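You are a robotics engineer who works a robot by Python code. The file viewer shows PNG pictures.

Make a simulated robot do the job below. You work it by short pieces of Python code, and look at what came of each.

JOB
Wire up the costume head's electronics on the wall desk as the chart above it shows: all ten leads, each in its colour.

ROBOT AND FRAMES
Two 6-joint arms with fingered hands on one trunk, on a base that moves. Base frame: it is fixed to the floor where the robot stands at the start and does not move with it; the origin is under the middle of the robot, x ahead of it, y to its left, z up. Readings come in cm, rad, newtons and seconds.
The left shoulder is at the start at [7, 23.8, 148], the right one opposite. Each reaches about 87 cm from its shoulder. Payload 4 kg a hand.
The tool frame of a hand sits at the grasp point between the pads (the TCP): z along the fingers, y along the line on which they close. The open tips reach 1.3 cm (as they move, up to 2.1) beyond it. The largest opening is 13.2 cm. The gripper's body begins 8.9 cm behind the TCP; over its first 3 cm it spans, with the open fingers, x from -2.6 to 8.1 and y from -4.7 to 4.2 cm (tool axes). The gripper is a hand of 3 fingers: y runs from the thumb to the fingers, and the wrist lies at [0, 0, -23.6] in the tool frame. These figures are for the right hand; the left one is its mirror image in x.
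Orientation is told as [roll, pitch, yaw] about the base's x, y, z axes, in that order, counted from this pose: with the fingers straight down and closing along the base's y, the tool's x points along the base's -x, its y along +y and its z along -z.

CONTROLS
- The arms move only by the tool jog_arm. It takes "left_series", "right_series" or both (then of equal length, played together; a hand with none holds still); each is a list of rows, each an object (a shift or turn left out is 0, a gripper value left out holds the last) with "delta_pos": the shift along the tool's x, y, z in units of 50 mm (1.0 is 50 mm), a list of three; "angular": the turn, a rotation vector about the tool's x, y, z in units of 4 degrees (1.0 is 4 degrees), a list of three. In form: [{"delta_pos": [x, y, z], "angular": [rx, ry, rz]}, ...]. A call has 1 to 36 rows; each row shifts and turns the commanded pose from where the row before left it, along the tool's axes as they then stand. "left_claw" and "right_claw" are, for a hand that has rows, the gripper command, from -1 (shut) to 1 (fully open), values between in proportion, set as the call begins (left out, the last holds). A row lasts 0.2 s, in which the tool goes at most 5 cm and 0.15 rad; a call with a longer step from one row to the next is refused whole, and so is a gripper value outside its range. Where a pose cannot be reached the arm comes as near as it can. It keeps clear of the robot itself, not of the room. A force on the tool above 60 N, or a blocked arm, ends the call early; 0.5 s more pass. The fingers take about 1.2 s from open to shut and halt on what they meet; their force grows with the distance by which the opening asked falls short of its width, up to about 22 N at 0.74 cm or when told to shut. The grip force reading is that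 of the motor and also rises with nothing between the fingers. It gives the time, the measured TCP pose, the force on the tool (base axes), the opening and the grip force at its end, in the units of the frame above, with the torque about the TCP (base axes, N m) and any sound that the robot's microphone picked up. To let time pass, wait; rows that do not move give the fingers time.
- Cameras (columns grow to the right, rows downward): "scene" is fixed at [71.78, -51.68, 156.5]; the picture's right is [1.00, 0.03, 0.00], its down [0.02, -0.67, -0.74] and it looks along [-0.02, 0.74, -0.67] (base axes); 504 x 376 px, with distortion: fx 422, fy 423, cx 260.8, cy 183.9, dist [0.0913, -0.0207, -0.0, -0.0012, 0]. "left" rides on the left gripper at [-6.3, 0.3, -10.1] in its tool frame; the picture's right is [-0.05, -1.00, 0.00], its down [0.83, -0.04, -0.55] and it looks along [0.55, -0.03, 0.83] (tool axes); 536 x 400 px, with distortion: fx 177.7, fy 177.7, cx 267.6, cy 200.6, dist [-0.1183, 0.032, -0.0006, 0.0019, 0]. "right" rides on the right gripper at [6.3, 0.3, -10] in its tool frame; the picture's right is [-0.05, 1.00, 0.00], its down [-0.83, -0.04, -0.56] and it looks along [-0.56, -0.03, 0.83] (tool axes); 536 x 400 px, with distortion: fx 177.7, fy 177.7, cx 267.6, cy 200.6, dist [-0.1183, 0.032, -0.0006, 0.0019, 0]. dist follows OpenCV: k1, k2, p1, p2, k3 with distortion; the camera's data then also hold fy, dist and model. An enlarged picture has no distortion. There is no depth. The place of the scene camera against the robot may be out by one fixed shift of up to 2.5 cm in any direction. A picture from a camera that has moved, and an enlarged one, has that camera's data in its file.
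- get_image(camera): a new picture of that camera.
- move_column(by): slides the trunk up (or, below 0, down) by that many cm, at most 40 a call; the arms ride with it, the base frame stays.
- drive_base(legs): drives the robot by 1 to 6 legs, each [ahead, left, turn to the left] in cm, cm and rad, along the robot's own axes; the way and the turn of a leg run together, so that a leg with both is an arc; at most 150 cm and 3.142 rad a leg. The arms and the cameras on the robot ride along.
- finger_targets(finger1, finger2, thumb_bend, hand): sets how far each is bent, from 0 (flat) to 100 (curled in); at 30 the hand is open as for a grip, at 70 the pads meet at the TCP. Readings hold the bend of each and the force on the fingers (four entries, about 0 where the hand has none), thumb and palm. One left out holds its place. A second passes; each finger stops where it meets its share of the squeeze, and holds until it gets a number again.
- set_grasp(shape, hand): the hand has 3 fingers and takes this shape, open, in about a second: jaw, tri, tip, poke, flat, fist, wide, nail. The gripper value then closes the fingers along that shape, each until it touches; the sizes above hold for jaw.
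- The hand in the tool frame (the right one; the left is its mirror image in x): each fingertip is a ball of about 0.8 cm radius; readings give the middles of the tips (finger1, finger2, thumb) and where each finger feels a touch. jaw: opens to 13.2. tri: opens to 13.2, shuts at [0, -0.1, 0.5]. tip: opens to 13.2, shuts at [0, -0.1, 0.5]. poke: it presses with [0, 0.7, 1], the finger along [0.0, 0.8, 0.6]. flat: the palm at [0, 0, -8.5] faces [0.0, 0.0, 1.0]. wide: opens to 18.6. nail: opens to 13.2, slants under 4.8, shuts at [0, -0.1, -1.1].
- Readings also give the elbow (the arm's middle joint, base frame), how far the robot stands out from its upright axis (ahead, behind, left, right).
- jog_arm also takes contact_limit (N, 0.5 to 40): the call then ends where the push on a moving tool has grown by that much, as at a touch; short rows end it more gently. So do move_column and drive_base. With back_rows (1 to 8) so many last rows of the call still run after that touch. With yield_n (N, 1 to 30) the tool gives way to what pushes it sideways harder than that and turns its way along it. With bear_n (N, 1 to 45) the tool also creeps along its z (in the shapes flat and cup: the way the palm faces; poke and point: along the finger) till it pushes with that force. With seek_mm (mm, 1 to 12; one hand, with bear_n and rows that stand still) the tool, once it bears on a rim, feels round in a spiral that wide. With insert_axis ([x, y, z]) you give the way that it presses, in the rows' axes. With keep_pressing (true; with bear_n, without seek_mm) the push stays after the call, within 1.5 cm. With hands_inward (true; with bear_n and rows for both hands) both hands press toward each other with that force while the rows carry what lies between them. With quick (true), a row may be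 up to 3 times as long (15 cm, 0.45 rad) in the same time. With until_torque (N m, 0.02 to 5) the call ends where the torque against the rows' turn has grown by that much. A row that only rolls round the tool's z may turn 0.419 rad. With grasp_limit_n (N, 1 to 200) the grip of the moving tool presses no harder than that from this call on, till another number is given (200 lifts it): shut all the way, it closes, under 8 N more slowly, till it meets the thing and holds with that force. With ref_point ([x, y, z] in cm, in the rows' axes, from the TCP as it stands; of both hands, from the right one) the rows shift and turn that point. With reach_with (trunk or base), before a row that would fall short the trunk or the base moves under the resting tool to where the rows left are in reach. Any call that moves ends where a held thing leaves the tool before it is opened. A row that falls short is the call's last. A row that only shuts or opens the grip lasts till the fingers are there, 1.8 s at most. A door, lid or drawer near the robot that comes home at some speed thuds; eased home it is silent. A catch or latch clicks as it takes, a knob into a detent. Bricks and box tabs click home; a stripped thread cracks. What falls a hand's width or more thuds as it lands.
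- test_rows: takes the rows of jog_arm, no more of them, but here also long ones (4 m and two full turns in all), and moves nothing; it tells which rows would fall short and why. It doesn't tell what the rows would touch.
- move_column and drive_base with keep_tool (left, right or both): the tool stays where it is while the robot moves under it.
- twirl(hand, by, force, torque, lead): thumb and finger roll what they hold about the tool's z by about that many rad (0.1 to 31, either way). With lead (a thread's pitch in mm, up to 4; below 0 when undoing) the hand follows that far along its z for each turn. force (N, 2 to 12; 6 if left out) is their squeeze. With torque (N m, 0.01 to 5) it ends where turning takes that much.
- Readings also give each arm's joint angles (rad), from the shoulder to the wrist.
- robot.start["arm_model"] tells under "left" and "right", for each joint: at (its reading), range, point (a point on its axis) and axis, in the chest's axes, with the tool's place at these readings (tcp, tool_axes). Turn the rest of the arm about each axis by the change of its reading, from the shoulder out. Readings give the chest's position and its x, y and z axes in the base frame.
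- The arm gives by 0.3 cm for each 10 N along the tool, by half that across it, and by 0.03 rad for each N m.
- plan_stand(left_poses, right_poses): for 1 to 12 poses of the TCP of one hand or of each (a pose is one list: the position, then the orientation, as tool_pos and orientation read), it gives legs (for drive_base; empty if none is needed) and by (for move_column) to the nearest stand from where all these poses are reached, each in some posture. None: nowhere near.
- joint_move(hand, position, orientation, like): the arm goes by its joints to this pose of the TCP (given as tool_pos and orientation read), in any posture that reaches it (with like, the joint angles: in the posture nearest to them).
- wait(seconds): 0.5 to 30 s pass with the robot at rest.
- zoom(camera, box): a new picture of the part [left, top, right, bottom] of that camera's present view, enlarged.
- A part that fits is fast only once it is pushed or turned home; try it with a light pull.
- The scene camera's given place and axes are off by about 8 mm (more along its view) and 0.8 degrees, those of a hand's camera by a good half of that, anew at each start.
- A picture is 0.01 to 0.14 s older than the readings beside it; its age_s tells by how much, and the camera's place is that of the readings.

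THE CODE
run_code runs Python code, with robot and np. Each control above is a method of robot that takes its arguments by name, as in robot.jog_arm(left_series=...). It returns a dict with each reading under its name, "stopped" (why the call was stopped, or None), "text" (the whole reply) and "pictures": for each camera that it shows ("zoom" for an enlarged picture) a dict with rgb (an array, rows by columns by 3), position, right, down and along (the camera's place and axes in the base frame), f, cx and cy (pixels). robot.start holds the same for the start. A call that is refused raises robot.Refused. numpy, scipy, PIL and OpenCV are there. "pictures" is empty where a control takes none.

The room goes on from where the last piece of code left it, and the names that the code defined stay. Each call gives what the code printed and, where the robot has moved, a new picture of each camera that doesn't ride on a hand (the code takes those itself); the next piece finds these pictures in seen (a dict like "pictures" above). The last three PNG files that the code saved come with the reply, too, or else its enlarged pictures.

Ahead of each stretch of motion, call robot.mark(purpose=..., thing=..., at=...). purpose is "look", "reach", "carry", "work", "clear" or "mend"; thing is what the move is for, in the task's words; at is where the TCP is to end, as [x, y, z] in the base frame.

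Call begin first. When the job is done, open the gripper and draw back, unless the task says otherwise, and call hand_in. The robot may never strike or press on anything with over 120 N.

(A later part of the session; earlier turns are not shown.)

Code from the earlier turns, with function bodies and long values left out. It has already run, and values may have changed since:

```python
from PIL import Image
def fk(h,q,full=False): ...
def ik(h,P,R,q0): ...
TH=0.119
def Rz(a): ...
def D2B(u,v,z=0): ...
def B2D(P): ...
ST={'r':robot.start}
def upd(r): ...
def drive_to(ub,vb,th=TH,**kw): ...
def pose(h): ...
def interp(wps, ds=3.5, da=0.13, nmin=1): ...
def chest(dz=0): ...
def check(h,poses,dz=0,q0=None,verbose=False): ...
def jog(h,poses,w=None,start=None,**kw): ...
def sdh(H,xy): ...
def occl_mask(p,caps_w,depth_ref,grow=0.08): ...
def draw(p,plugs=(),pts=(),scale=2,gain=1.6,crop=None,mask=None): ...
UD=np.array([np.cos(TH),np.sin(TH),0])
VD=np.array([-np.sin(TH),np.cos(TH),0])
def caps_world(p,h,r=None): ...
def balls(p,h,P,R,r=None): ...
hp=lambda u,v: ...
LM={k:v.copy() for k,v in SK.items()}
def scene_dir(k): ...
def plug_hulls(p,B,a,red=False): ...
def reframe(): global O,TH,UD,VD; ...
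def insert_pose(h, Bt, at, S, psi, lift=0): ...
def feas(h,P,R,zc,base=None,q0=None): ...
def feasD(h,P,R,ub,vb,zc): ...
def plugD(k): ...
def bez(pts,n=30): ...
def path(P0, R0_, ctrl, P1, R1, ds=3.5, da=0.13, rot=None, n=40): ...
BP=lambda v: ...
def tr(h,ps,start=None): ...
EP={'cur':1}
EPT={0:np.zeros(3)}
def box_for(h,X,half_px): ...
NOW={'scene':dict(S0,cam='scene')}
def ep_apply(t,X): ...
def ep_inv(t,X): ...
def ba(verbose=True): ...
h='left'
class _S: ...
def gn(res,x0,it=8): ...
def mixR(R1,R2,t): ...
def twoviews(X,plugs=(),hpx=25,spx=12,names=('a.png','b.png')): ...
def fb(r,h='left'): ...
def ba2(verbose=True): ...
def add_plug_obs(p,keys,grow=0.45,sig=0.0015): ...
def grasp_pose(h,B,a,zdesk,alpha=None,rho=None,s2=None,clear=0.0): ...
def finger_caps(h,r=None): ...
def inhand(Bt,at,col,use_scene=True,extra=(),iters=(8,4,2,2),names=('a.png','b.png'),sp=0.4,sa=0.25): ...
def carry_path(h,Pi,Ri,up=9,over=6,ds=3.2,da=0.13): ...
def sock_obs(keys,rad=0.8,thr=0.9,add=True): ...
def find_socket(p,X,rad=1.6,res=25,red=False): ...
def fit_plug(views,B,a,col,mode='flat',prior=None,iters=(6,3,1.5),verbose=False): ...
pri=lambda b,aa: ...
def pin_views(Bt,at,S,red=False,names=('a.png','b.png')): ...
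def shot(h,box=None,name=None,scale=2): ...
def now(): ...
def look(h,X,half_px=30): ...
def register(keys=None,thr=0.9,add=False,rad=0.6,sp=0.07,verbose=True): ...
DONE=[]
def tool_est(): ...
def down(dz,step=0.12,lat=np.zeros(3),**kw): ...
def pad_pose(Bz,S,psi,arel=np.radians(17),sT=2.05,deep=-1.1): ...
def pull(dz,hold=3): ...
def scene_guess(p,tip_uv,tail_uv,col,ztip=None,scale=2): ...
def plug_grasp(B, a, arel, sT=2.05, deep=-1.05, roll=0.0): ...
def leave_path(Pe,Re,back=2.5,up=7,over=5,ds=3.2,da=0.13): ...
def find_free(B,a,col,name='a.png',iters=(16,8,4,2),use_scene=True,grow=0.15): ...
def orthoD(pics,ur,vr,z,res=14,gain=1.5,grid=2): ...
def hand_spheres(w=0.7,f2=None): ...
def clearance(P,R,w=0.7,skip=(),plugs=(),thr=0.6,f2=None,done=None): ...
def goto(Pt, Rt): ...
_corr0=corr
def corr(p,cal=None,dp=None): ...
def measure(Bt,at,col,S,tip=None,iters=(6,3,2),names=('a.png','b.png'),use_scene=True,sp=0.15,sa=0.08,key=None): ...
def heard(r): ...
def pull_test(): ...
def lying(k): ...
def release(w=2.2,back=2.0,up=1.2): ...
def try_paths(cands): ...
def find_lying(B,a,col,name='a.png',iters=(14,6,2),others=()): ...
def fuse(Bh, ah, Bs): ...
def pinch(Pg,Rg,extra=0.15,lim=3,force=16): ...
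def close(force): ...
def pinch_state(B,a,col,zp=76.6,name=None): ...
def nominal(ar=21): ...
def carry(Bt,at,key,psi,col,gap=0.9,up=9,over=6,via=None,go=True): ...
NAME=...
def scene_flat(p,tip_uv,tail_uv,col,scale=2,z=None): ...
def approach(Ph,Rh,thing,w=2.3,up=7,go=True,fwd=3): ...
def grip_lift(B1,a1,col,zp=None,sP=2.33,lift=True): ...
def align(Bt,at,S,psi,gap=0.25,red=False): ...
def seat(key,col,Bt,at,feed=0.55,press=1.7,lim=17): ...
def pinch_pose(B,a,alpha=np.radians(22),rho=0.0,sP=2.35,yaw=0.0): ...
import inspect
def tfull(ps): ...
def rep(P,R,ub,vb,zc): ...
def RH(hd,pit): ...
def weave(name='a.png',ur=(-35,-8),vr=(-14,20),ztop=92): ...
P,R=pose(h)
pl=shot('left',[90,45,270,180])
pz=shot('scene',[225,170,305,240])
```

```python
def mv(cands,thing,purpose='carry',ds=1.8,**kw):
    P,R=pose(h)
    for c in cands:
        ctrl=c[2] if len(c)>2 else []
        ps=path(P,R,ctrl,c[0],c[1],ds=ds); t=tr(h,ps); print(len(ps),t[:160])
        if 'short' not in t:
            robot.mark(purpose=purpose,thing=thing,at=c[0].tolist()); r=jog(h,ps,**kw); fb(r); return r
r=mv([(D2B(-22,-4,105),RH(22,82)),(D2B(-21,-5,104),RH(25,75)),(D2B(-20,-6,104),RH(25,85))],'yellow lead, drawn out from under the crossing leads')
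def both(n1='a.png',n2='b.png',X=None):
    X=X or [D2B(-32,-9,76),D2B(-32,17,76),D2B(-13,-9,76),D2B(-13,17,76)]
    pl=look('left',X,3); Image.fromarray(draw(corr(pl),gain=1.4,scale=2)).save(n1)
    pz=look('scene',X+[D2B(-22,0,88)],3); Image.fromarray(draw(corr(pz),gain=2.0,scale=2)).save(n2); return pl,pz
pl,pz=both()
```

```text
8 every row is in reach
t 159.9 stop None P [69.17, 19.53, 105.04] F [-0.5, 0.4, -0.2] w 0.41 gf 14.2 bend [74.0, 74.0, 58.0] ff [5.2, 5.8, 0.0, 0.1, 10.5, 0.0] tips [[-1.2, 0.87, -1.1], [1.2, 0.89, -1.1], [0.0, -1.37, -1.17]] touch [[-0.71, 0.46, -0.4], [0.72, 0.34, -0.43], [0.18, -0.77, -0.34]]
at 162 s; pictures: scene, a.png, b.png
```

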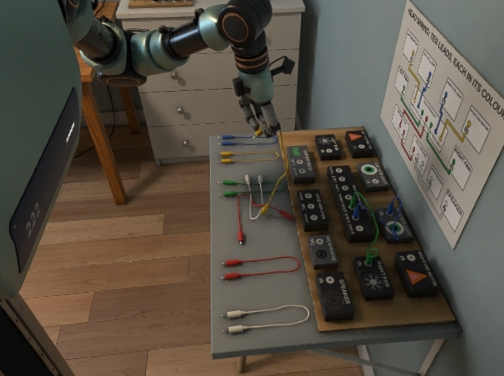

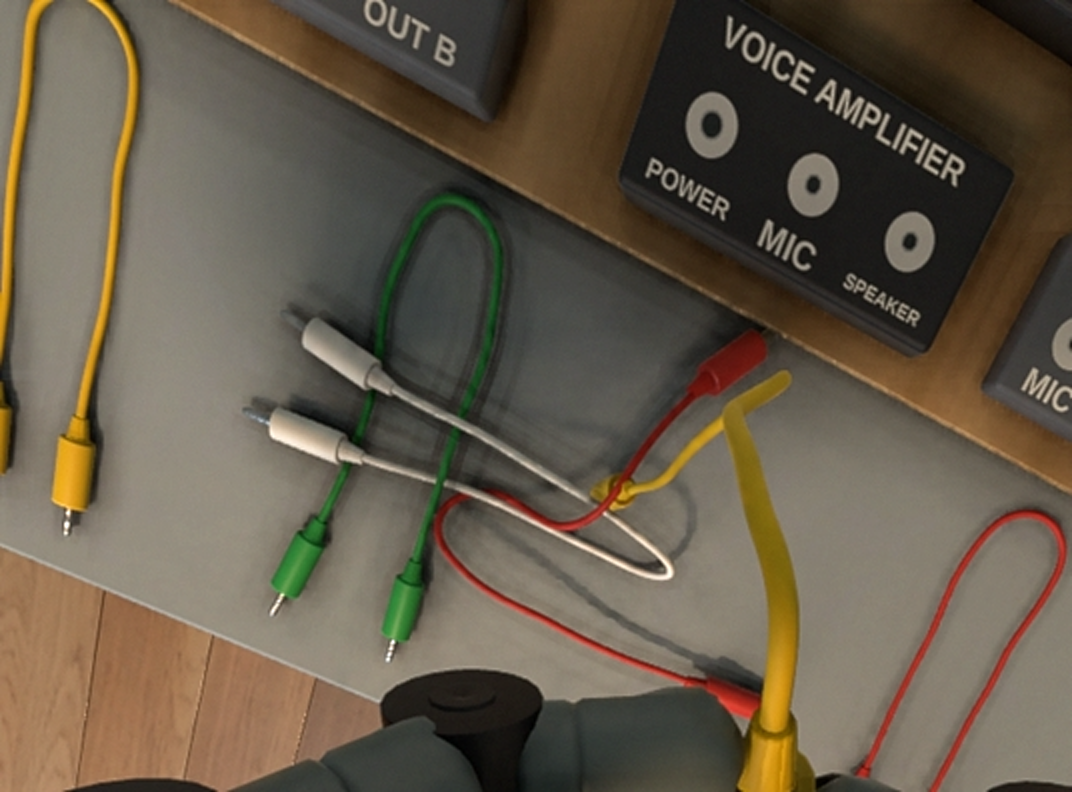

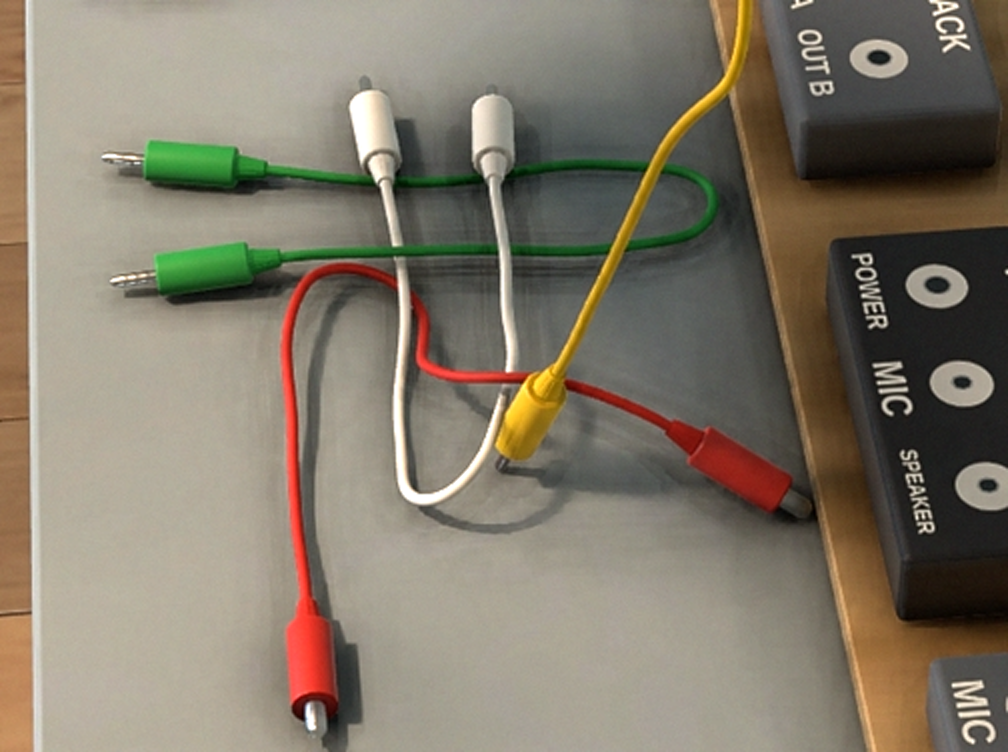

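```python
r=mv([(D2B(-24,-13,107.5),RH(22,80),[D2B(-22.5,-6,108)]),(D2B(-23,-13,107),RH(25,74),[D2B(-22,-6,107.5)]),(D2B(-22,-13,107),RH(22,84),[D2B(-22,-6,107.5)])],'yellow lead, drawn out from under the crossing leads',ds=1.5)
pl,pz=both(X=[D2B(-32,-16,76),D2B(-32,17,76),D2B(-13,-16,76),D2B(-13,17,76)])
```

```text
7 left hand would fall short: row 1, 2, 3, 4, 5, 6, 7 (row 1: joint 5 at its end (1 is at the shoulder); short by 0.6 cm and 0.0 rad; the last pose is in reach wi
7 left hand would fall short: row 1, 2, 3, 4, 5, 6, 7 (row 1: joint 5 at its end (1 is at the shoulder); short by 0.5 cm and 0.017 rad; the last pose is in reach 
7 left hand would fall short: row 1, 2, 3, 4, 5, 6, 7 (row 1: joint 5 at its end (1 is at the shoulder); short by 0.8 cm and 0.0 rad; no clear posture reaches the
at 162 s; pictures: scene, a.png, b.png
```

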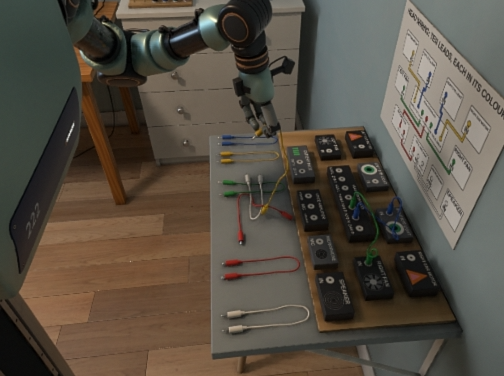

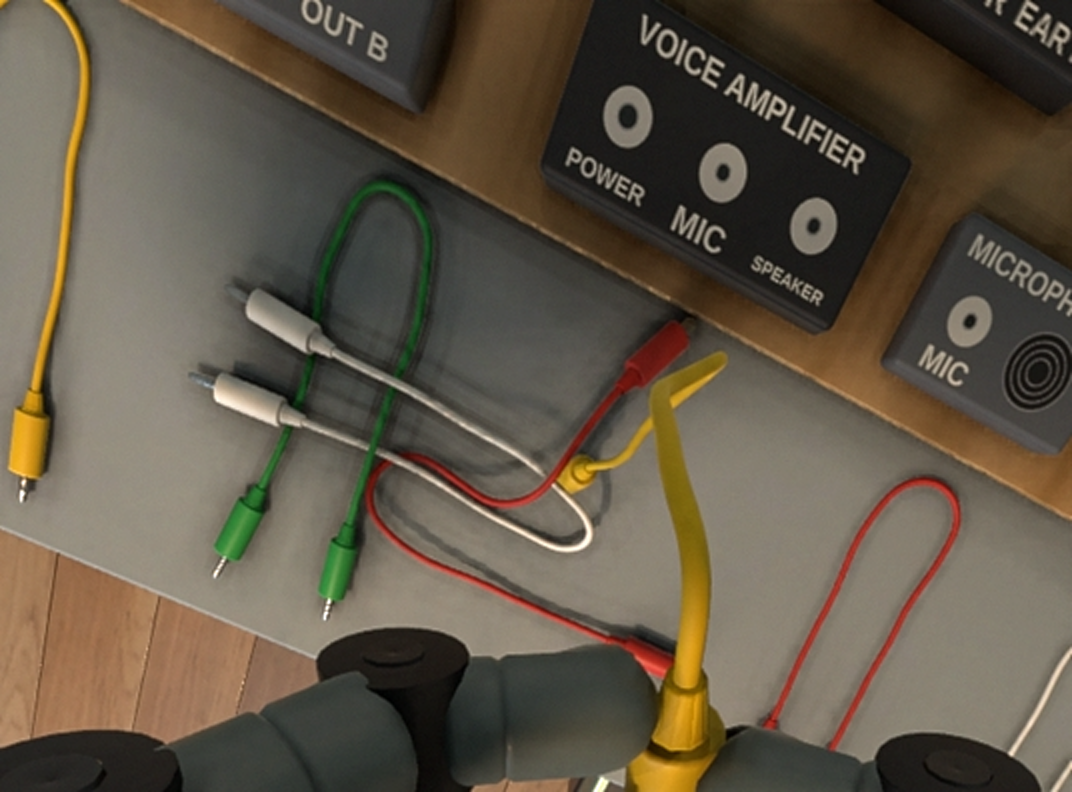

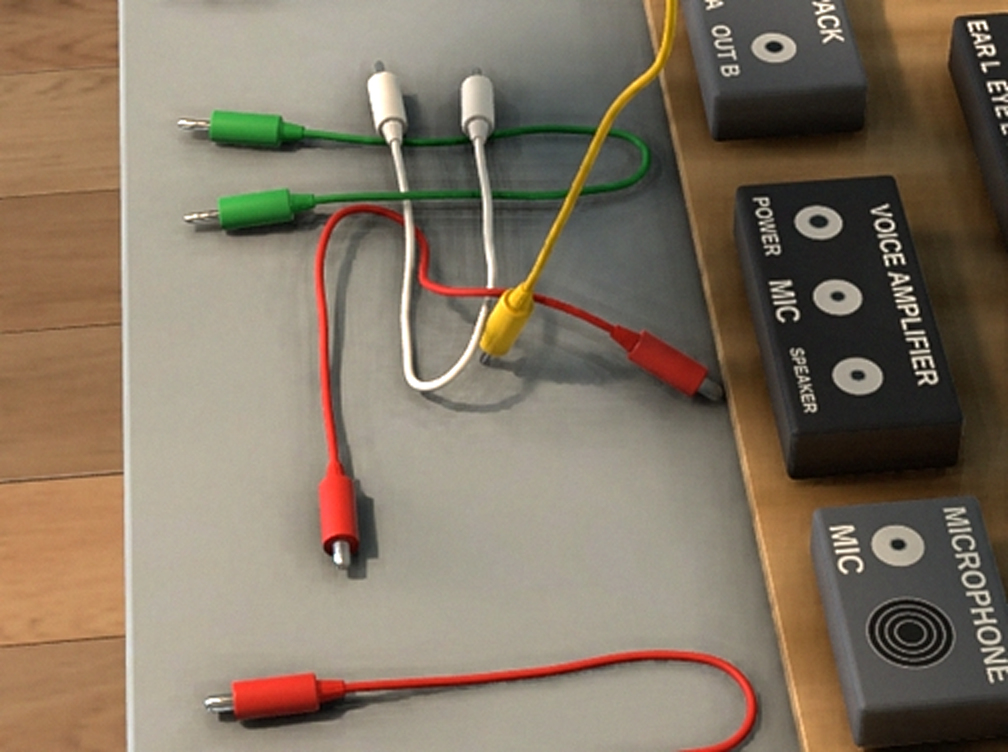

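```python
print(ST['r']['left_joint angles'])
P,R=pose(h)
for (u,v,z) in ((-24,-16,104),(-26,-16,103),(-22,-16,105)):
  for hd in (22,35):
    for pit in (70,55,40,25):
        ps=path(P,R,[],D2B(u,v,z),RH(hd,pit),ds=2.0); t=tr(h,ps); print((u,v,z),hd,pit,len(ps),t[:110])
```

```text
[-0.005, 0.812, 0.0, 2.334, 0.838, -1.988, 2.515]
(-24, -16, 104) 22 70 7 left hand would fall short: row 1, 2, 3, 4, 5, 6, 7 (row 1: joint 5 at its end (1 is at the shoulder); short b
(-24, -16, 104) 22 55 7 left hand would fall short: row 2, 3, 4, 5, 6, 7 (row 2: joint 5 at its end (1 is at the shoulder); short by 1
(-24, -16, 104) 22 40 7 left hand would fall short: row 2, 3, 4, 5, 6, 7 (row 2: joint 3, 5 at its end (1 is at the shoulder); short b
(-24, -16, 104) 22 25 8 left hand would fall short: row 2, 3, 4, 5, 6, 7, 8 (row 2: joint 3, 5 at its end (1 is at the shoulder); shor
(-24, -16, 104) 35 70 7 left hand would fall short: row 1, 2, 3, 4, 5, 6, 7 (row 1: joint 5 at its end (1 is at the shoulder); short b
(-24, -16, 104) 35 55 7 left hand would fall short: row 1, 2, 3, 4, 5, 6, 7 (row 1: joint 5 at its end (1 is at the shoulder); short b
(-24, -16, 104) 35 40 7 left hand would fall short: row 1, 2, 3, 4, 5, 6, 7 (row 1: joint 5 at its end (1 is at the shoulder); short b
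(-24, -16, 104) 35 25 8 left hand would fall short: row 2, 3, 4, 5, 6, 7, 8 (row 2: joint 5 at its end (1 is at the shoulder); short b
(-26, -16, 103) 22 70 7 left hand would fall short: row 1, 2, 3, 4, 5, 6, 7 (row 1: joint 5 at its end (1 is at the shoulder); short b
(-26, -16, 103) 22 55 7 left hand would fall short: row 2, 3, 4, 5, 6, 7 (row 2: joint 5 at its end (1 is at the shoulder); short by 1
(-26, -16, 103) 22 40 7 left hand would fall short: row 2, 3, 4, 5, 6, 7 (row 2: joint 3, 5 at its end (1 is at the shoulder); short b
(-26, -16, 103) 22 25 8 left hand would fall short: row 2, 3, 4, 5, 6, 7, 8 (row 2: joint 3, 5 at its end (1 is at the shoulder); shor
(-26, -16, 103) 35 70 7 left hand would fall short: row 1, 2, 3, 4, 5, 6, 7 (row 1: joint 5 at its end (1 is at the shoulder); short b
(-26, -16, 103) 35 55 7 left hand would fall short: row 1, 2, 3, 4, 5, 6, 7 (row 1: joint 5 at its end (1 is at the shoulder); short b
(-26, -16, 103) 35 40 7 left hand would fall short: row 2, 3, 4, 5, 6, 7 (row 2: joint 5 at its end (1 is at the shoulder); short by 2
(-26, -16, 103) 35 25 8 left hand would fall short: row 2, 3, 4, 5, 6, 7, 8 (row 2: joint 3, 5 at its end (1 is at the shoulder); shor
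(-22, -16, 105) 22 70 7 left hand would fall short: row 1, 2, 3, 4, 5, 6, 7 (row 1: joint 5 at its end (1 is at the shoulder); short b
(-22, -16, 105) 22 55 7 left hand would fall short: row 2, 3, 4, 5, 6, 7 (row 2: joint 5 at its end (1 is at the shoulder); short by 2
(-22, -16, 105) 22 40 7 left hand would fall short: row 2, 3, 4, 5, 6, 7 (row 2: joint 5 at its end (1 is at the shoulder); short by 1
(-22, -16, 105) 22 25 8 left hand would fall short: row 3, 4, 5, 6, 7, 8 (row 3: joint 3, 5 at its end (1 is at the shoulder); short b
(-22, -16, 105) 35 70 7 left hand would fall short: row 1, 2, 3, 4, 5, 6, 7 (row 1: joint 5 at its end (1 is at the shoulder); short b
(-22, -16, 105) 35 55 7 left hand would fall short: row 1, 2, 3, 4, 5, 6, 7 (row 1: joint 5 at its end (1 is at the shoulder); short b
(-22, -16, 105) 35 40 7 left hand would fall short: row 1, 2, 3, 4, 5, 6, 7 (row 1: joint 5 at its end (1 is at the shoulder); short b
(-22, -16, 105) 35 25 8 left hand would fall short: row 2, 3, 4, 5, 6, 7, 8 (row 2: joint 5 at its end (1 is at the shoulder); short b
at 162 s; pictures: scene
```

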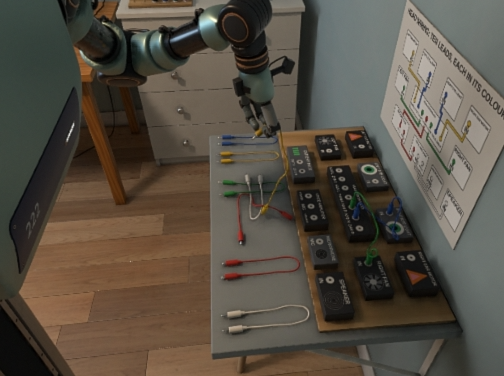

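```python
robot.mark(purpose='carry',thing='yellow lead, clear of the crossing leads',at=(pose(h)[0]-VD*10).tolist())
x,y,hd=ST['r']['robot x, y, heading']; print(B2D(np.array([x,y,0])))
r=drive_to(-61.3,-49.5); fb(r)
x,y,hd=ST['r']['robot x, y, heading']; print(B2D(np.array([x,y,0])),hd,B2D(pose(h)[0]))
EPT[EP['cur']]=EPT.get(EP['cur'],np.zeros(3)); print(EPT,EP)
pl,pz=both(X=[D2B(-32,-20,76),D2B(-32,14,76),D2B(-13,-20,76),D2B(-13,14,76)])
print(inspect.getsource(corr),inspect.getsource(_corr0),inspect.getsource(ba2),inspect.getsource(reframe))
```

```text
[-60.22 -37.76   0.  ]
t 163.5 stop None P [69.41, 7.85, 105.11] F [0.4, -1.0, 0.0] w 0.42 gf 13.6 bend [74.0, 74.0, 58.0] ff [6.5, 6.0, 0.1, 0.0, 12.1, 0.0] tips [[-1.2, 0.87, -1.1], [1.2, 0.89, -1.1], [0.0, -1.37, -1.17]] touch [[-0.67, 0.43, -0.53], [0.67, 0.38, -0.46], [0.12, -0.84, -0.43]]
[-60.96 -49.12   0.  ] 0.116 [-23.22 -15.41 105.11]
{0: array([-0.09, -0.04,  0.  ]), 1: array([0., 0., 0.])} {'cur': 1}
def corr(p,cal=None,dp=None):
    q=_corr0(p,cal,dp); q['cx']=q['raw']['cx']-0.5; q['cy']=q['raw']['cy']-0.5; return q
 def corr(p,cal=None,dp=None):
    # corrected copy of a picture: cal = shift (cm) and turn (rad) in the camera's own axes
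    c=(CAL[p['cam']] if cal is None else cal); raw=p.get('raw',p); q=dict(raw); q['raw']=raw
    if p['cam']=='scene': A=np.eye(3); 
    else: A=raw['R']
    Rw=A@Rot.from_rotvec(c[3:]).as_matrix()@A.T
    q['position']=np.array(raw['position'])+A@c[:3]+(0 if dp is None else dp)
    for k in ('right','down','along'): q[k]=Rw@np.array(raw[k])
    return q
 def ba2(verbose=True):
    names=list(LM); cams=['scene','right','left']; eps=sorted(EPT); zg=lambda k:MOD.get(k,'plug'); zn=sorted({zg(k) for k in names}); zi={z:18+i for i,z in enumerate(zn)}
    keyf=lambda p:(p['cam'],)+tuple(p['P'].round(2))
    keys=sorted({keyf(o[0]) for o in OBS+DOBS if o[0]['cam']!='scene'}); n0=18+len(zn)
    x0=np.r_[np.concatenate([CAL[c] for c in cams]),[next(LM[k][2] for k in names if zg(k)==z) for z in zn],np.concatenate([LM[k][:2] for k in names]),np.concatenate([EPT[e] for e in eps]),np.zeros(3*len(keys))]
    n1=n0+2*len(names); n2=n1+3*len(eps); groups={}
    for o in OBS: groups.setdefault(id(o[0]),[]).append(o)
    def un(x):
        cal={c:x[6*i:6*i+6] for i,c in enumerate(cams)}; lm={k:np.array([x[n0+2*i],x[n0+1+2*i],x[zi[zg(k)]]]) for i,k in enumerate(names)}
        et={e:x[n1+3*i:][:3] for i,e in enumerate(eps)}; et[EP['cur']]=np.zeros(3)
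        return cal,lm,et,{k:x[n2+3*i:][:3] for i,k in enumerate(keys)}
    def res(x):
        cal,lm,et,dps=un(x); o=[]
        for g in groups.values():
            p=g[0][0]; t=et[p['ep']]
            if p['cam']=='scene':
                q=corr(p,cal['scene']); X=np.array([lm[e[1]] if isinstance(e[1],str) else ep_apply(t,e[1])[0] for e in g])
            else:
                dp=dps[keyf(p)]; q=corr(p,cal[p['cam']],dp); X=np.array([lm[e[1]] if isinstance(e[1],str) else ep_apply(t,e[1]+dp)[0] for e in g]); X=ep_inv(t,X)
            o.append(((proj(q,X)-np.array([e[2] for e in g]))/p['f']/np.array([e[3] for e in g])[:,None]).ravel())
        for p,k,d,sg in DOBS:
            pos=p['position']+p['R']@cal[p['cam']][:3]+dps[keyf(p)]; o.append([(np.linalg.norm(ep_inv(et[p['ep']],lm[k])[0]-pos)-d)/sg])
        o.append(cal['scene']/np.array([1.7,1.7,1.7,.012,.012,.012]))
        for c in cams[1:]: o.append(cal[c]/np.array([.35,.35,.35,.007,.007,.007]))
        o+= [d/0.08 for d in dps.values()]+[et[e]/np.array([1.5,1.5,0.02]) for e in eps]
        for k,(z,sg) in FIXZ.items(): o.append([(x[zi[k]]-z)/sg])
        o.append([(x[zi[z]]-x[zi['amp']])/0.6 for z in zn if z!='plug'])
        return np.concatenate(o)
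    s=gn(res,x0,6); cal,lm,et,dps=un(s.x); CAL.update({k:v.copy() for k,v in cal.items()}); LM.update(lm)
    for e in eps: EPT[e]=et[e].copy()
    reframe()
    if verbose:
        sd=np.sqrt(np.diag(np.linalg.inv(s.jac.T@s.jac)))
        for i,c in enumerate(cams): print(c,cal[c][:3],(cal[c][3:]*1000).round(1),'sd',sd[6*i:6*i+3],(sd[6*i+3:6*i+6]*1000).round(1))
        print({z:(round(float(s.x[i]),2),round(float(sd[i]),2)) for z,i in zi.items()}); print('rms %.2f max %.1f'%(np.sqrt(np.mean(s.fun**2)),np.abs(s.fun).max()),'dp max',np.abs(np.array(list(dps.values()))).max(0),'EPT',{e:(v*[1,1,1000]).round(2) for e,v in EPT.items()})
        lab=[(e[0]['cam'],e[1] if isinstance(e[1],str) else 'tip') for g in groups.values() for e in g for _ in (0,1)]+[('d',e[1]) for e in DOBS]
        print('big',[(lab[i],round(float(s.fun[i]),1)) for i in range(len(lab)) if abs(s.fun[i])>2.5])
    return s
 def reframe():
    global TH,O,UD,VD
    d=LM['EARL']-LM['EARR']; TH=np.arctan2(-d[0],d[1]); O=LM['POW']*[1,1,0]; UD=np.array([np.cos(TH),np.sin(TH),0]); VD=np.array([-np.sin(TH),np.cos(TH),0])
at 166 s; pictures: scene, a.png, b.png
```

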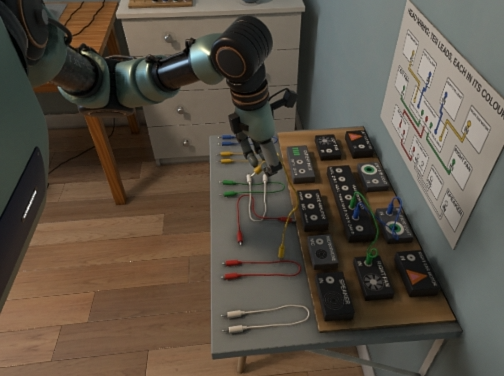

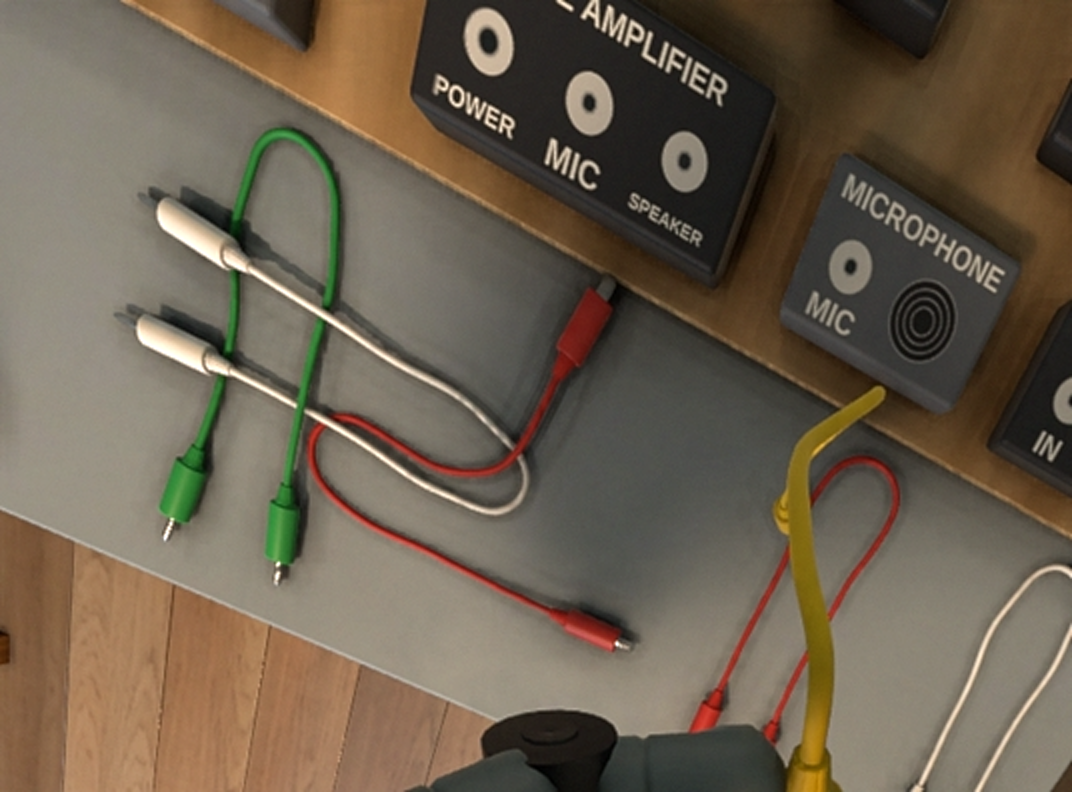

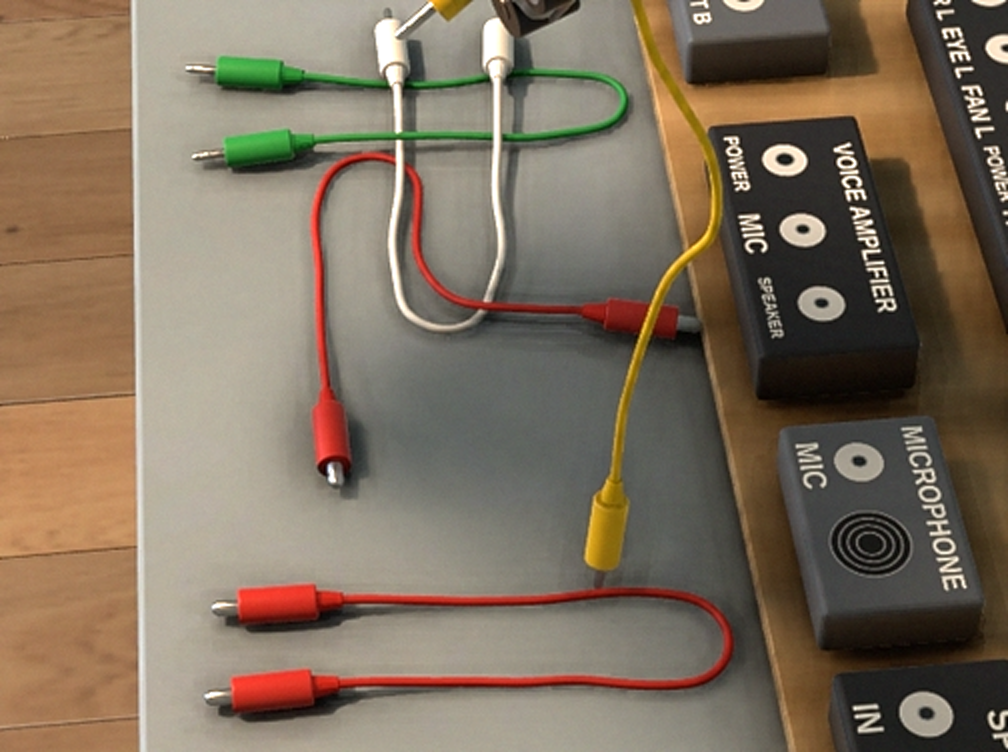

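```python
EPT[EP['cur']]=np.zeros(3); EP['cur']+=1
dp=register(add=True,rad=0.9)
Bt,at=nominal(20)
for ps_ in (22,25,30):
    Pi,Ri=insert_pose(h,Bt,at,LM['EARR'],TH+np.radians(ps_)); print(ps_,clearance(Pi,Ri,0.7),clearance(Pi,Ri,2.3),feas(h,Pi,Ri,137))
for ps_ in (-30,-20,0,20,30,40):
    Pi,Ri=insert_pose(h,Bt,at,LM['REAR'],TH+np.radians(ps_)); print('REAR',ps_,clearance(Pi,Ri,2.3,done=DONE+['EARR']),[(z,round(feas(h,Pi,Ri,z)[1],1),round(feas(h,Pi,Ri,z)[2],2)) for z in (137,133,129)])
psi=TH+np.radians(25); Pi,Ri=insert_pose(h,Bt,at,LM['EARR'],psi,lift=2.4); P,R=pose(h)
for ctrl,rot in (([D2B(-19,-13,100),D2B(-4,-11,93)],None),([D2B(-17,-13,101),D2B(-3,-11,94)],[(0.85,mixR(R,Ri,0.95))]),([D2B(-20,-13,97),D2B(-4,-11,92)],[(0.85,mixR(R,Ri,0.95))])):
    ps=path(P,R,ctrl,Pi,Ri,ds=2.6,rot=rot); print(len(ps),tr(h,ps)[:150],check(h,ps),[(i,c) for i,c in enumerate([clearance(p_,r_,0.7,thr=0.5) for p_,r_ in ps]) if c])
```

```text
reg {} dp [0. 0. 0.]
22 {'ctl': 0.15} {'ctl': 0.15} (array([0.12, 0.14, 0.  , 1.  , 1.45, 0.3 , 0.39]), np.float64(5.055130189426444e-14), np.float64(0.5381994844546473))
25 {'ctl': 0.15} {'ctl': 0.15} (array([0.13, 0.12, 0.  , 0.99, 1.5 , 0.35, 0.35]), np.float64(4.3273389585950296e-09), np.float64(0.5168116508588045))
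30 {'ctl': 0.15} {'ctl': 0.15} (array([0.16, 0.08, 0.  , 0.96, 1.53, 0.45, 0.32]), np.float64(7.117511641558582e-13), np.float64(0.4825392065244353))
REAR -30 {'REAR': 0.18, 'pEARR': 0.34} [(137, np.float64(2.2), np.float64(0.15)), (133, np.float64(0.1), np.float64(0.15)), (129, np.float64(0.0), np.float64(0.7))]
REAR -20 {'REAR': 0.18, 'pRFAN': 0.14} [(137, np.float64(0.8), np.float64(0.15)), (133, np.float64(0.0), np.float64(0.63)), (129, np.float64(0.0), np.float64(0.66))]
REAR 0 {'REAR': 0.18, 'pRFAN': -0.22} [(137, np.float64(0.0), np.float64(0.5)), (133, np.float64(0.0), np.float64(0.51)), (129, np.float64(0.0), np.float64(0.52))]
REAR 20 {'REAR': 0.18, 'pRFAN': -0.22} [(137, np.float64(0.0), np.float64(0.37)), (133, np.float64(0.0), np.float64(0.37)), (129, np.float64(0.0), np.float64(0.18))]
REAR 30 {'REAR': 0.18, 'pRFAN': 0.06} [(137, np.float64(0.7), np.float64(0.15)), (133, np.float64(0.0), np.float64(0.31)), (129, np.float64(0.0), np.float64(0.3))]
REAR 40 {'REAR': 0.18, 'pRFAN': 0.51} [(137, np.float64(2.1), np.float64(0.15)), (133, np.float64(0.0), np.float64(0.24)), (129, np.float64(0.0), np.float64(0.25))]
13 left hand would fall short: row 13 (row 13: joint 6 at its end (1 is at the shoulder); short by 0.7 cm and 0.035 rad; another posture of the arm reach (np.float64(0.89), np.float64(0.0), np.float64(0.34), array([ 0.08,  0.13,  0.  ,  1.17, -1.16, -0.37,  3.  ])) []
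13 left hand would fall short: row 13 (row 13: joint 6 at its end (1 is at the shoulder); short by 1.0 cm and 0.017 rad; another posture of the arm reach (np.float64(0.89), np.float64(0.0), np.float64(0.29), array([ 0.08,  0.13,  0.  ,  1.17, -1.16, -0.37,  3.  ])) []
13 left hand would fall short: row 13 (row 13: joint 6 at its end (1 is at the shoulder); short by 1.2 cm and 0.017 rad; another posture of the arm reach (np.float64(0.89), np.float64(0.0), np.float64(0.28), array([ 0.08,  0.13,  0.  ,  1.17, -1.16, -0.37,  3.  ])) []
at 172 s; pictures: scene
```

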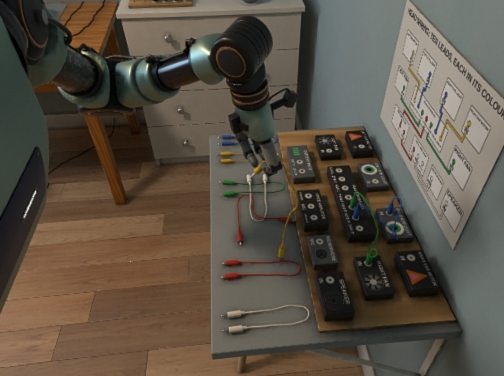

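```python
def jpath(ctrl,P1,R1,qlike=None,ds=2.8,da=0.12,ease=(0.0,0.9),n=40,start=None):
    # TCP on a bezier; wrist joints blended evenly; ends exactly on (P1,R1)
    c,C=chest(); P0,R0_=pose(h) if start is None else start[:2]; q0=np.array(ST['r'][h+'_joint angles']) if start is None else start[2]
    q0=ik(h,C.T@(P0-c),C.T@R0_,q0)[0]
    q1=ik(h,C.T@(P1-c),C.T@R1,qlike)[0] if qlike is not None else feas(h,P1,R1,c[2])[0]
    pts=bez([P0,*ctrl,P1],n); q=q0.copy(); w=[]; Q=[]
    for t,X in zip(np.linspace(0,1,n),pts):
        s=np.clip((t-ease[0])/(ease[1]-ease[0]),0,1); s=0.5*s+0.5*s*s*(3-2*s); q[4:]=q0[4:]*(1-s)+q1[4:]*s
        def f(x): qq=q.copy(); qq[[0,1,3]]=x; return fk(h,qq)[0]-C.T@(X-c)
        q[[0,1,3]]=gn(f,q[[0,1,3]],4).x; w.append((X,C@fk(h,q)[1])); Q.append(q.copy())
    w[0]=(P0,R0_); w[-1]=(P1,R1); Q=np.array(Q); JP['Q']=Q
    return interp(w,ds,da)
JP={}
def pitch_head(R): z=Rz(-TH)@R[:,2]; return round(float(np.degrees(np.arcsin(-z[2])))),round(float(np.degrees(np.arctan2(-(Rz(-TH)@R[:,1])[0],(Rz(-TH)@R[:,1])[1]))))
ps=jpath([D2B(-19,-13,100),D2B(-3,-11,94)],Pi,Ri,qlike=[0.13,0.12,0,1,1.5,0.35,0.35])
print(len(ps),tr(h,ps)[:300]); print(JP['Q'][::4])
for p_,r_ in ps: print(B2D(p_),pitch_head(r_),clearance(p_,r_,0.7,thr=1.0),B2D(p_+r_@(Bt-at*1.4)))
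```

```text
21 left hand would fall short: row 17, 18, 19, 20 (row 17: the arm can't take that pose from this posture; short by 1.1 cm and 0.087 rad; another posture of the arm reaches the last pose; with reach_with the robot looks for a place from which the rows are in reach)
[[ 0.    0.8   0.    2.32  0.83 -1.99  2.5 ]
 [-0.04  0.88  0.    2.25  0.89 -1.82  2.32]
 [-0.1   0.97  0.    2.16  0.99 -1.57  2.07]
 [-0.17  1.05  0.    2.04  1.11 -1.27  1.76]
 [-0.25  1.06  0.    1.92  1.23 -0.95  1.43]
 [-0.31  0.95  0.    1.79  1.37 -0.61  1.09]
 [-0.3   0.69  0.    1.67  1.49 -0.29  0.76]
 [-0.22  0.41  0.    1.54  1.6  -0.    0.47]
 [-0.1   0.22  0.    1.39  1.69  0.23  0.23]
 [ 0.02  0.13  0.    1.24  1.74  0.36  0.09]]
[-22.1  -14.88 103.96] (82, 16) {} [-24.78 -15.73 102.56]
[-21.02 -14.49 103.06] (80, 9) {} [-23.74 -15.06 101.61]
[-19.92 -14.15 102.23] (78, 3) {} [-22.64 -14.46 100.7 ]
[-18.78 -13.84 101.43] (75, -3) {} [-21.44 -13.91  99.78]
[-17.59 -13.54 100.64] (71, -9) {} [-20.15 -13.41  98.83]
[-16.35 -13.25  99.82] (67, -15) {} [-18.75 -12.97  97.82]
[-15.06 -12.98  98.98] (62, -20) {} [-17.25 -12.6   96.77]
[-13.74 -12.71  98.13] (56, -24) {} [-15.68 -12.3   95.7 ]
[-12.46 -12.47  97.28] (49, -26) {} [-14.1  -12.11  94.63]
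[-11.25 -12.25  96.46] (43, -26) {} [-12.59 -11.99  93.64]
[-10.15 -12.05  95.68] (37, -24) {} [-11.18 -11.92  92.73]
[ -9.14 -11.88  94.95] (31, -21) {} [ -9.88 -11.88  91.9 ]
[ -8.19 -11.72  94.23] (26, -17) {} [ -8.67 -11.85  91.14]
[ -7.28 -11.57  93.51] (22, -12) {} [ -7.51 -11.79  90.39]
[ -6.38 -11.43  92.75] (18, -7) {} [ -6.39 -11.71  89.63]
[ -5.44 -11.28  91.91] (15, -1) {} [ -5.28 -11.58  88.8 ]
[ -4.46 -11.13  90.97] (14, 6) {} [ -4.17 -11.4   87.86]
[ -3.4  -10.97  89.82] (13, 12) {} [ -3.07 -11.18  86.71]
[ -2.25 -10.79  88.41] (14, 19) {} [ -1.98 -10.91  85.29]
[ -1.03 -10.6   86.5 ] (17, 24) {} [ -0.91 -10.64  83.37]
[  0.05 -10.41  83.97] (20, 25) {} [ -0.01 -10.49  80.84]
at 176 s; pictures: scene
```

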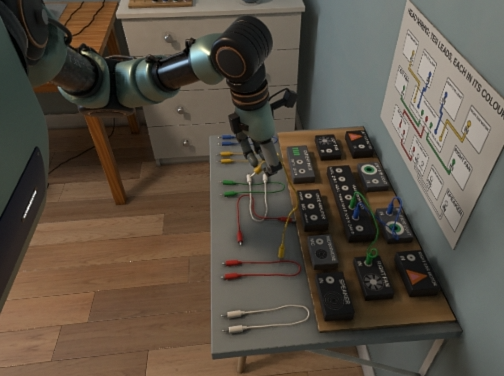

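```python
for zc in (132,129,126,123):
    for ps_ in (20,23):
        Pi_,Ri_=insert_pose(h,Bt,at,LM['EARR'],TH+np.radians(ps_)); s=feas(h,Pi_,Ri_,zc,q0=[0.1,0.1,0,1.2,-1.0,-0.4,2.8]); s2=feas(h,Pi_+[0,0,3],Ri_,zc,q0=[0.1,0.1,0,1.2,-1.0,-0.4,2.8]); print(zc,ps_,s[0],'e %.2f'%s[1],s2[0][4:],clearance(Pi_,Ri_,2.3))
for ps_ in (12,16,18): print(ps_,clearance(*insert_pose(h,Bt,at,LM['EARR'],TH+np.radians(ps_)),2.3),clearance(*insert_pose(h,Bt,at,LM['EARR'],TH+np.radians(ps_)),0.7))
```

```text
132 20 [ 0.03  0.18  0.    1.28 -1.05 -0.3   2.89] e 0.00 [-0.79 -0.36  2.65] {'ctl': 0.15}
132 23 [ 0.04  0.15  0.    1.27 -1.1  -0.35  2.94] e 0.00 [-0.88 -0.41  2.71] {'ctl': 0.15}
129 20 [-0.01  0.2   0.    1.41 -0.79 -0.36  2.65] e 0.00 [-0.63 -0.44  2.49] {'ctl': 0.15}
129 23 [ 0.01  0.17  0.    1.4  -0.88 -0.41  2.71] e 0.00 [-0.72 -0.48  2.56] {'ctl': 0.15}
126 20 [-0.03  0.21  0.    1.53 -0.63 -0.44  2.49] e 0.00 [-0.51 -0.52  2.39] {'ctl': 0.15}
126 23 [-0.01  0.18  0.    1.52 -0.72 -0.48  2.56] e 0.00 [-0.6  -0.56  2.44] {'ctl': 0.15}
123 20 [-0.04  0.24  0.    1.63 -0.51 -0.52  2.39] e 0.00 [-0.43 -0.6   2.31] {'ctl': 0.15}
123 23 [-0.02  0.2   0.    1.62 -0.6  -0.56  2.44] e 0.00 [-0.51 -0.64  2.36] {'ctl': 0.15}
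12 {'ctl': 0.15, 'pEYER': 0.33} {'ctl': 0.15, 'pEYER': 0.39}
16 {'ctl': 0.15, 'pEYER': 0.52} {'ctl': 0.15, 'pEYER': 0.6}
18 {'ctl': 0.15} {'ctl': 0.15}
at 176 s; pictures: none, as the robot has not moved
```

```python
psi=TH+np.radians(20); Pi,Ri=insert_pose(h,Bt,at,LM['EARR'],psi,lift=2.4); P,R=pose(h)
Pm=D2B(-7,-11.5,98); Rm=mixR(R,Ri,0.72)
ps=path(P,R,[D2B(-17,-13,101)],Pm,Rm,ds=2.6); t=tr(h,ps); print(t,check(h,ps))
if 'short' not in t:
    robot.mark(purpose='carry',thing='yellow lead, plug to '+NAME['EARR'],at=(Pi-[0,0,2.4]).tolist())
    r=jog(h,ps); fb(r); r=upd(robot.move_column(by=-7)); fb(r)
    P,R=pose(h); ps=path(P,R,[Pi+[0,0,5]-UD],Pi,Ri,ds=2.2,rot=[(0.85,mixR(R,Ri,0.97))]); t=tr(h,ps); print(t,check(h,ps),[clearance(p_,r_,0.7,thr=0.5) for p_,r_ in ps])
    if 'short' not in t:
        r=jog(h,ps); fb(r); print(r['left_joint angles'])
        register(add=True,rad=0.9); Bt,at=measure(Bt,at,'yellow',LM['EARR'],iters=(12,6,3,2),sp=0.3,sa=0.15)
```

```text
every row is in reach (np.float64(0.0), np.float64(0.12), np.float64(0.15), array([-0.15,  0.36,  0.  ,  1.99, -0.1 , -1.02,  2.17]))
t 183.3 stop None P [85.04, 13.71, 97.94] F [0.4, -0.2, 0.1] w 0.0 gf 9.9 bend [73.0, 78.0, 88.0] ff [10.9, 2.5, 0.0, 0.0, 10.5, 0.0] tips [[-1.2, 1.06, -0.91], [1.25, 0.07, -1.37], [0.0, -0.9, -1.21]] touch [[-0.88, 0.63, -0.46], [0.72, -0.1, -0.92], [-0.21, -0.45, -0.68]]
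t 185.1 stop None P [85.03, 13.84, 91.06] F [0.2, 0.6, 0.4] w 0.0 gf 9.8 bend [73.0, 78.0, 88.0] ff [10.3, 2.2, 0.0, 0.0, 9.7, 0.0] tips [[-1.3, 1.03, -0.82], [1.11, 0.05, -1.29], [0.0, -0.9, -1.21]] touch [[-0.79, 0.64, -0.47], [0.68, -0.02, -0.84], [-0.27, -0.29, -0.64]]
every row is in reach (np.float64(0.0), np.float64(0.438), np.float64(0.19), array([-0.02,  0.2 ,  0.  ,  1.47, -0.71, -0.4 ,  2.56])) [{}, {}, {}, {}, {}]
t 187.5 stop None P [92.0, 15.56, 83.98] F [0.0, 0.0, -0.7] w 0.0 gf 10.2 bend [73.0, 78.0, 87.0] ff [10.1, 0.0, 0.0, 0.0, 10.0, 0.1] tips [[-1.3, 1.03, -0.82], [1.11, 0.05, -1.29], [-0.09, -0.96, -1.11]] touch [[-0.83, 0.6, -0.56], None, [-0.16, -0.34, -0.64]]
[-0.021, 0.202, 0.0, 1.473, -0.71, -0.398, 2.56]
reg {'AMPP': [0.05, 0.03], 'LEYE': [0.13, 0.18], 'EARL': [0.07, 0.17], 'EYEL': [0.06, 0.14], 'FANL': [0.06, 0.11], 'REAR': [0.12, 0.02]} dp [-0.05 -0.04 -0.04]
pin tip - socket (u,v,z) [-0.01  0.7   1.01] axis [-0.07 -0.17  0.98] e 0.18 tool [1.66 0.48 0.66] [-0.88 -0.14 -0.46]
at 195 s; pictures: scene, a.png
```

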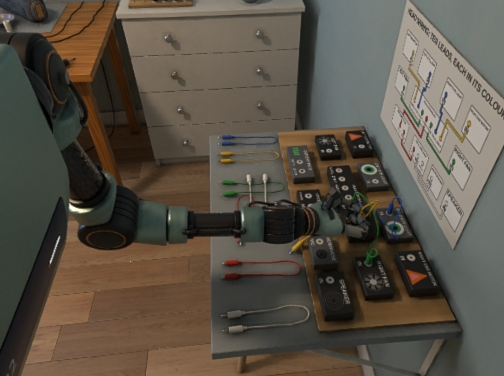

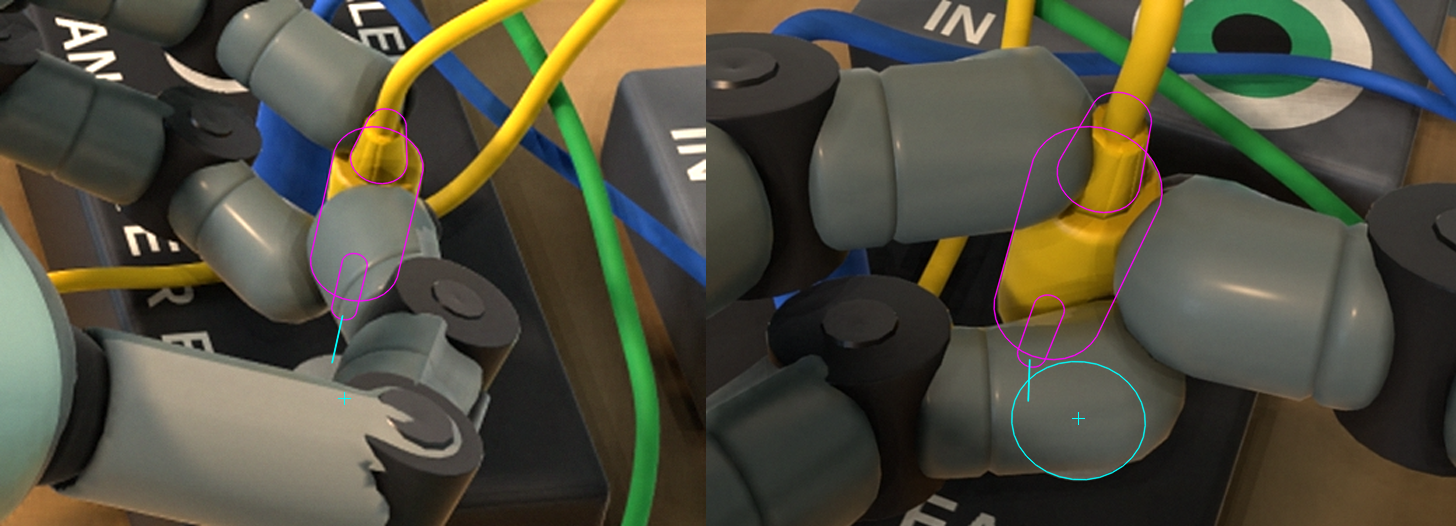

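```python
P,R=tool_est(); B,a=P+R@Bt,R@at
pa=look('left',[B-a*1.5,B+a*3.8,LM['EARR']-UD],14); ps_=look('scene',[B-a*1.5,B+a*3.8,LM['EARR']-VD*2,LM['EARR']+VD*3],6)
Image.fromarray(draw(corr(pa,dp=NOW['dp']),gain=1.5,scale=2)).save('a.png'); Image.fromarray(draw(corr(ps_),gain=2,scale=2)).save('b.png')
pz=look('scene',[D2B(-22,-20,76),D2B(-22,-3,76),D2B(12,-20,80),D2B(12,-3,88)],3); Image.fromarray(draw(corr(pz),gain=2,scale=2)).save('c.png')
```

```text
at 202 s; pictures: a.png, b.png, c.png
```

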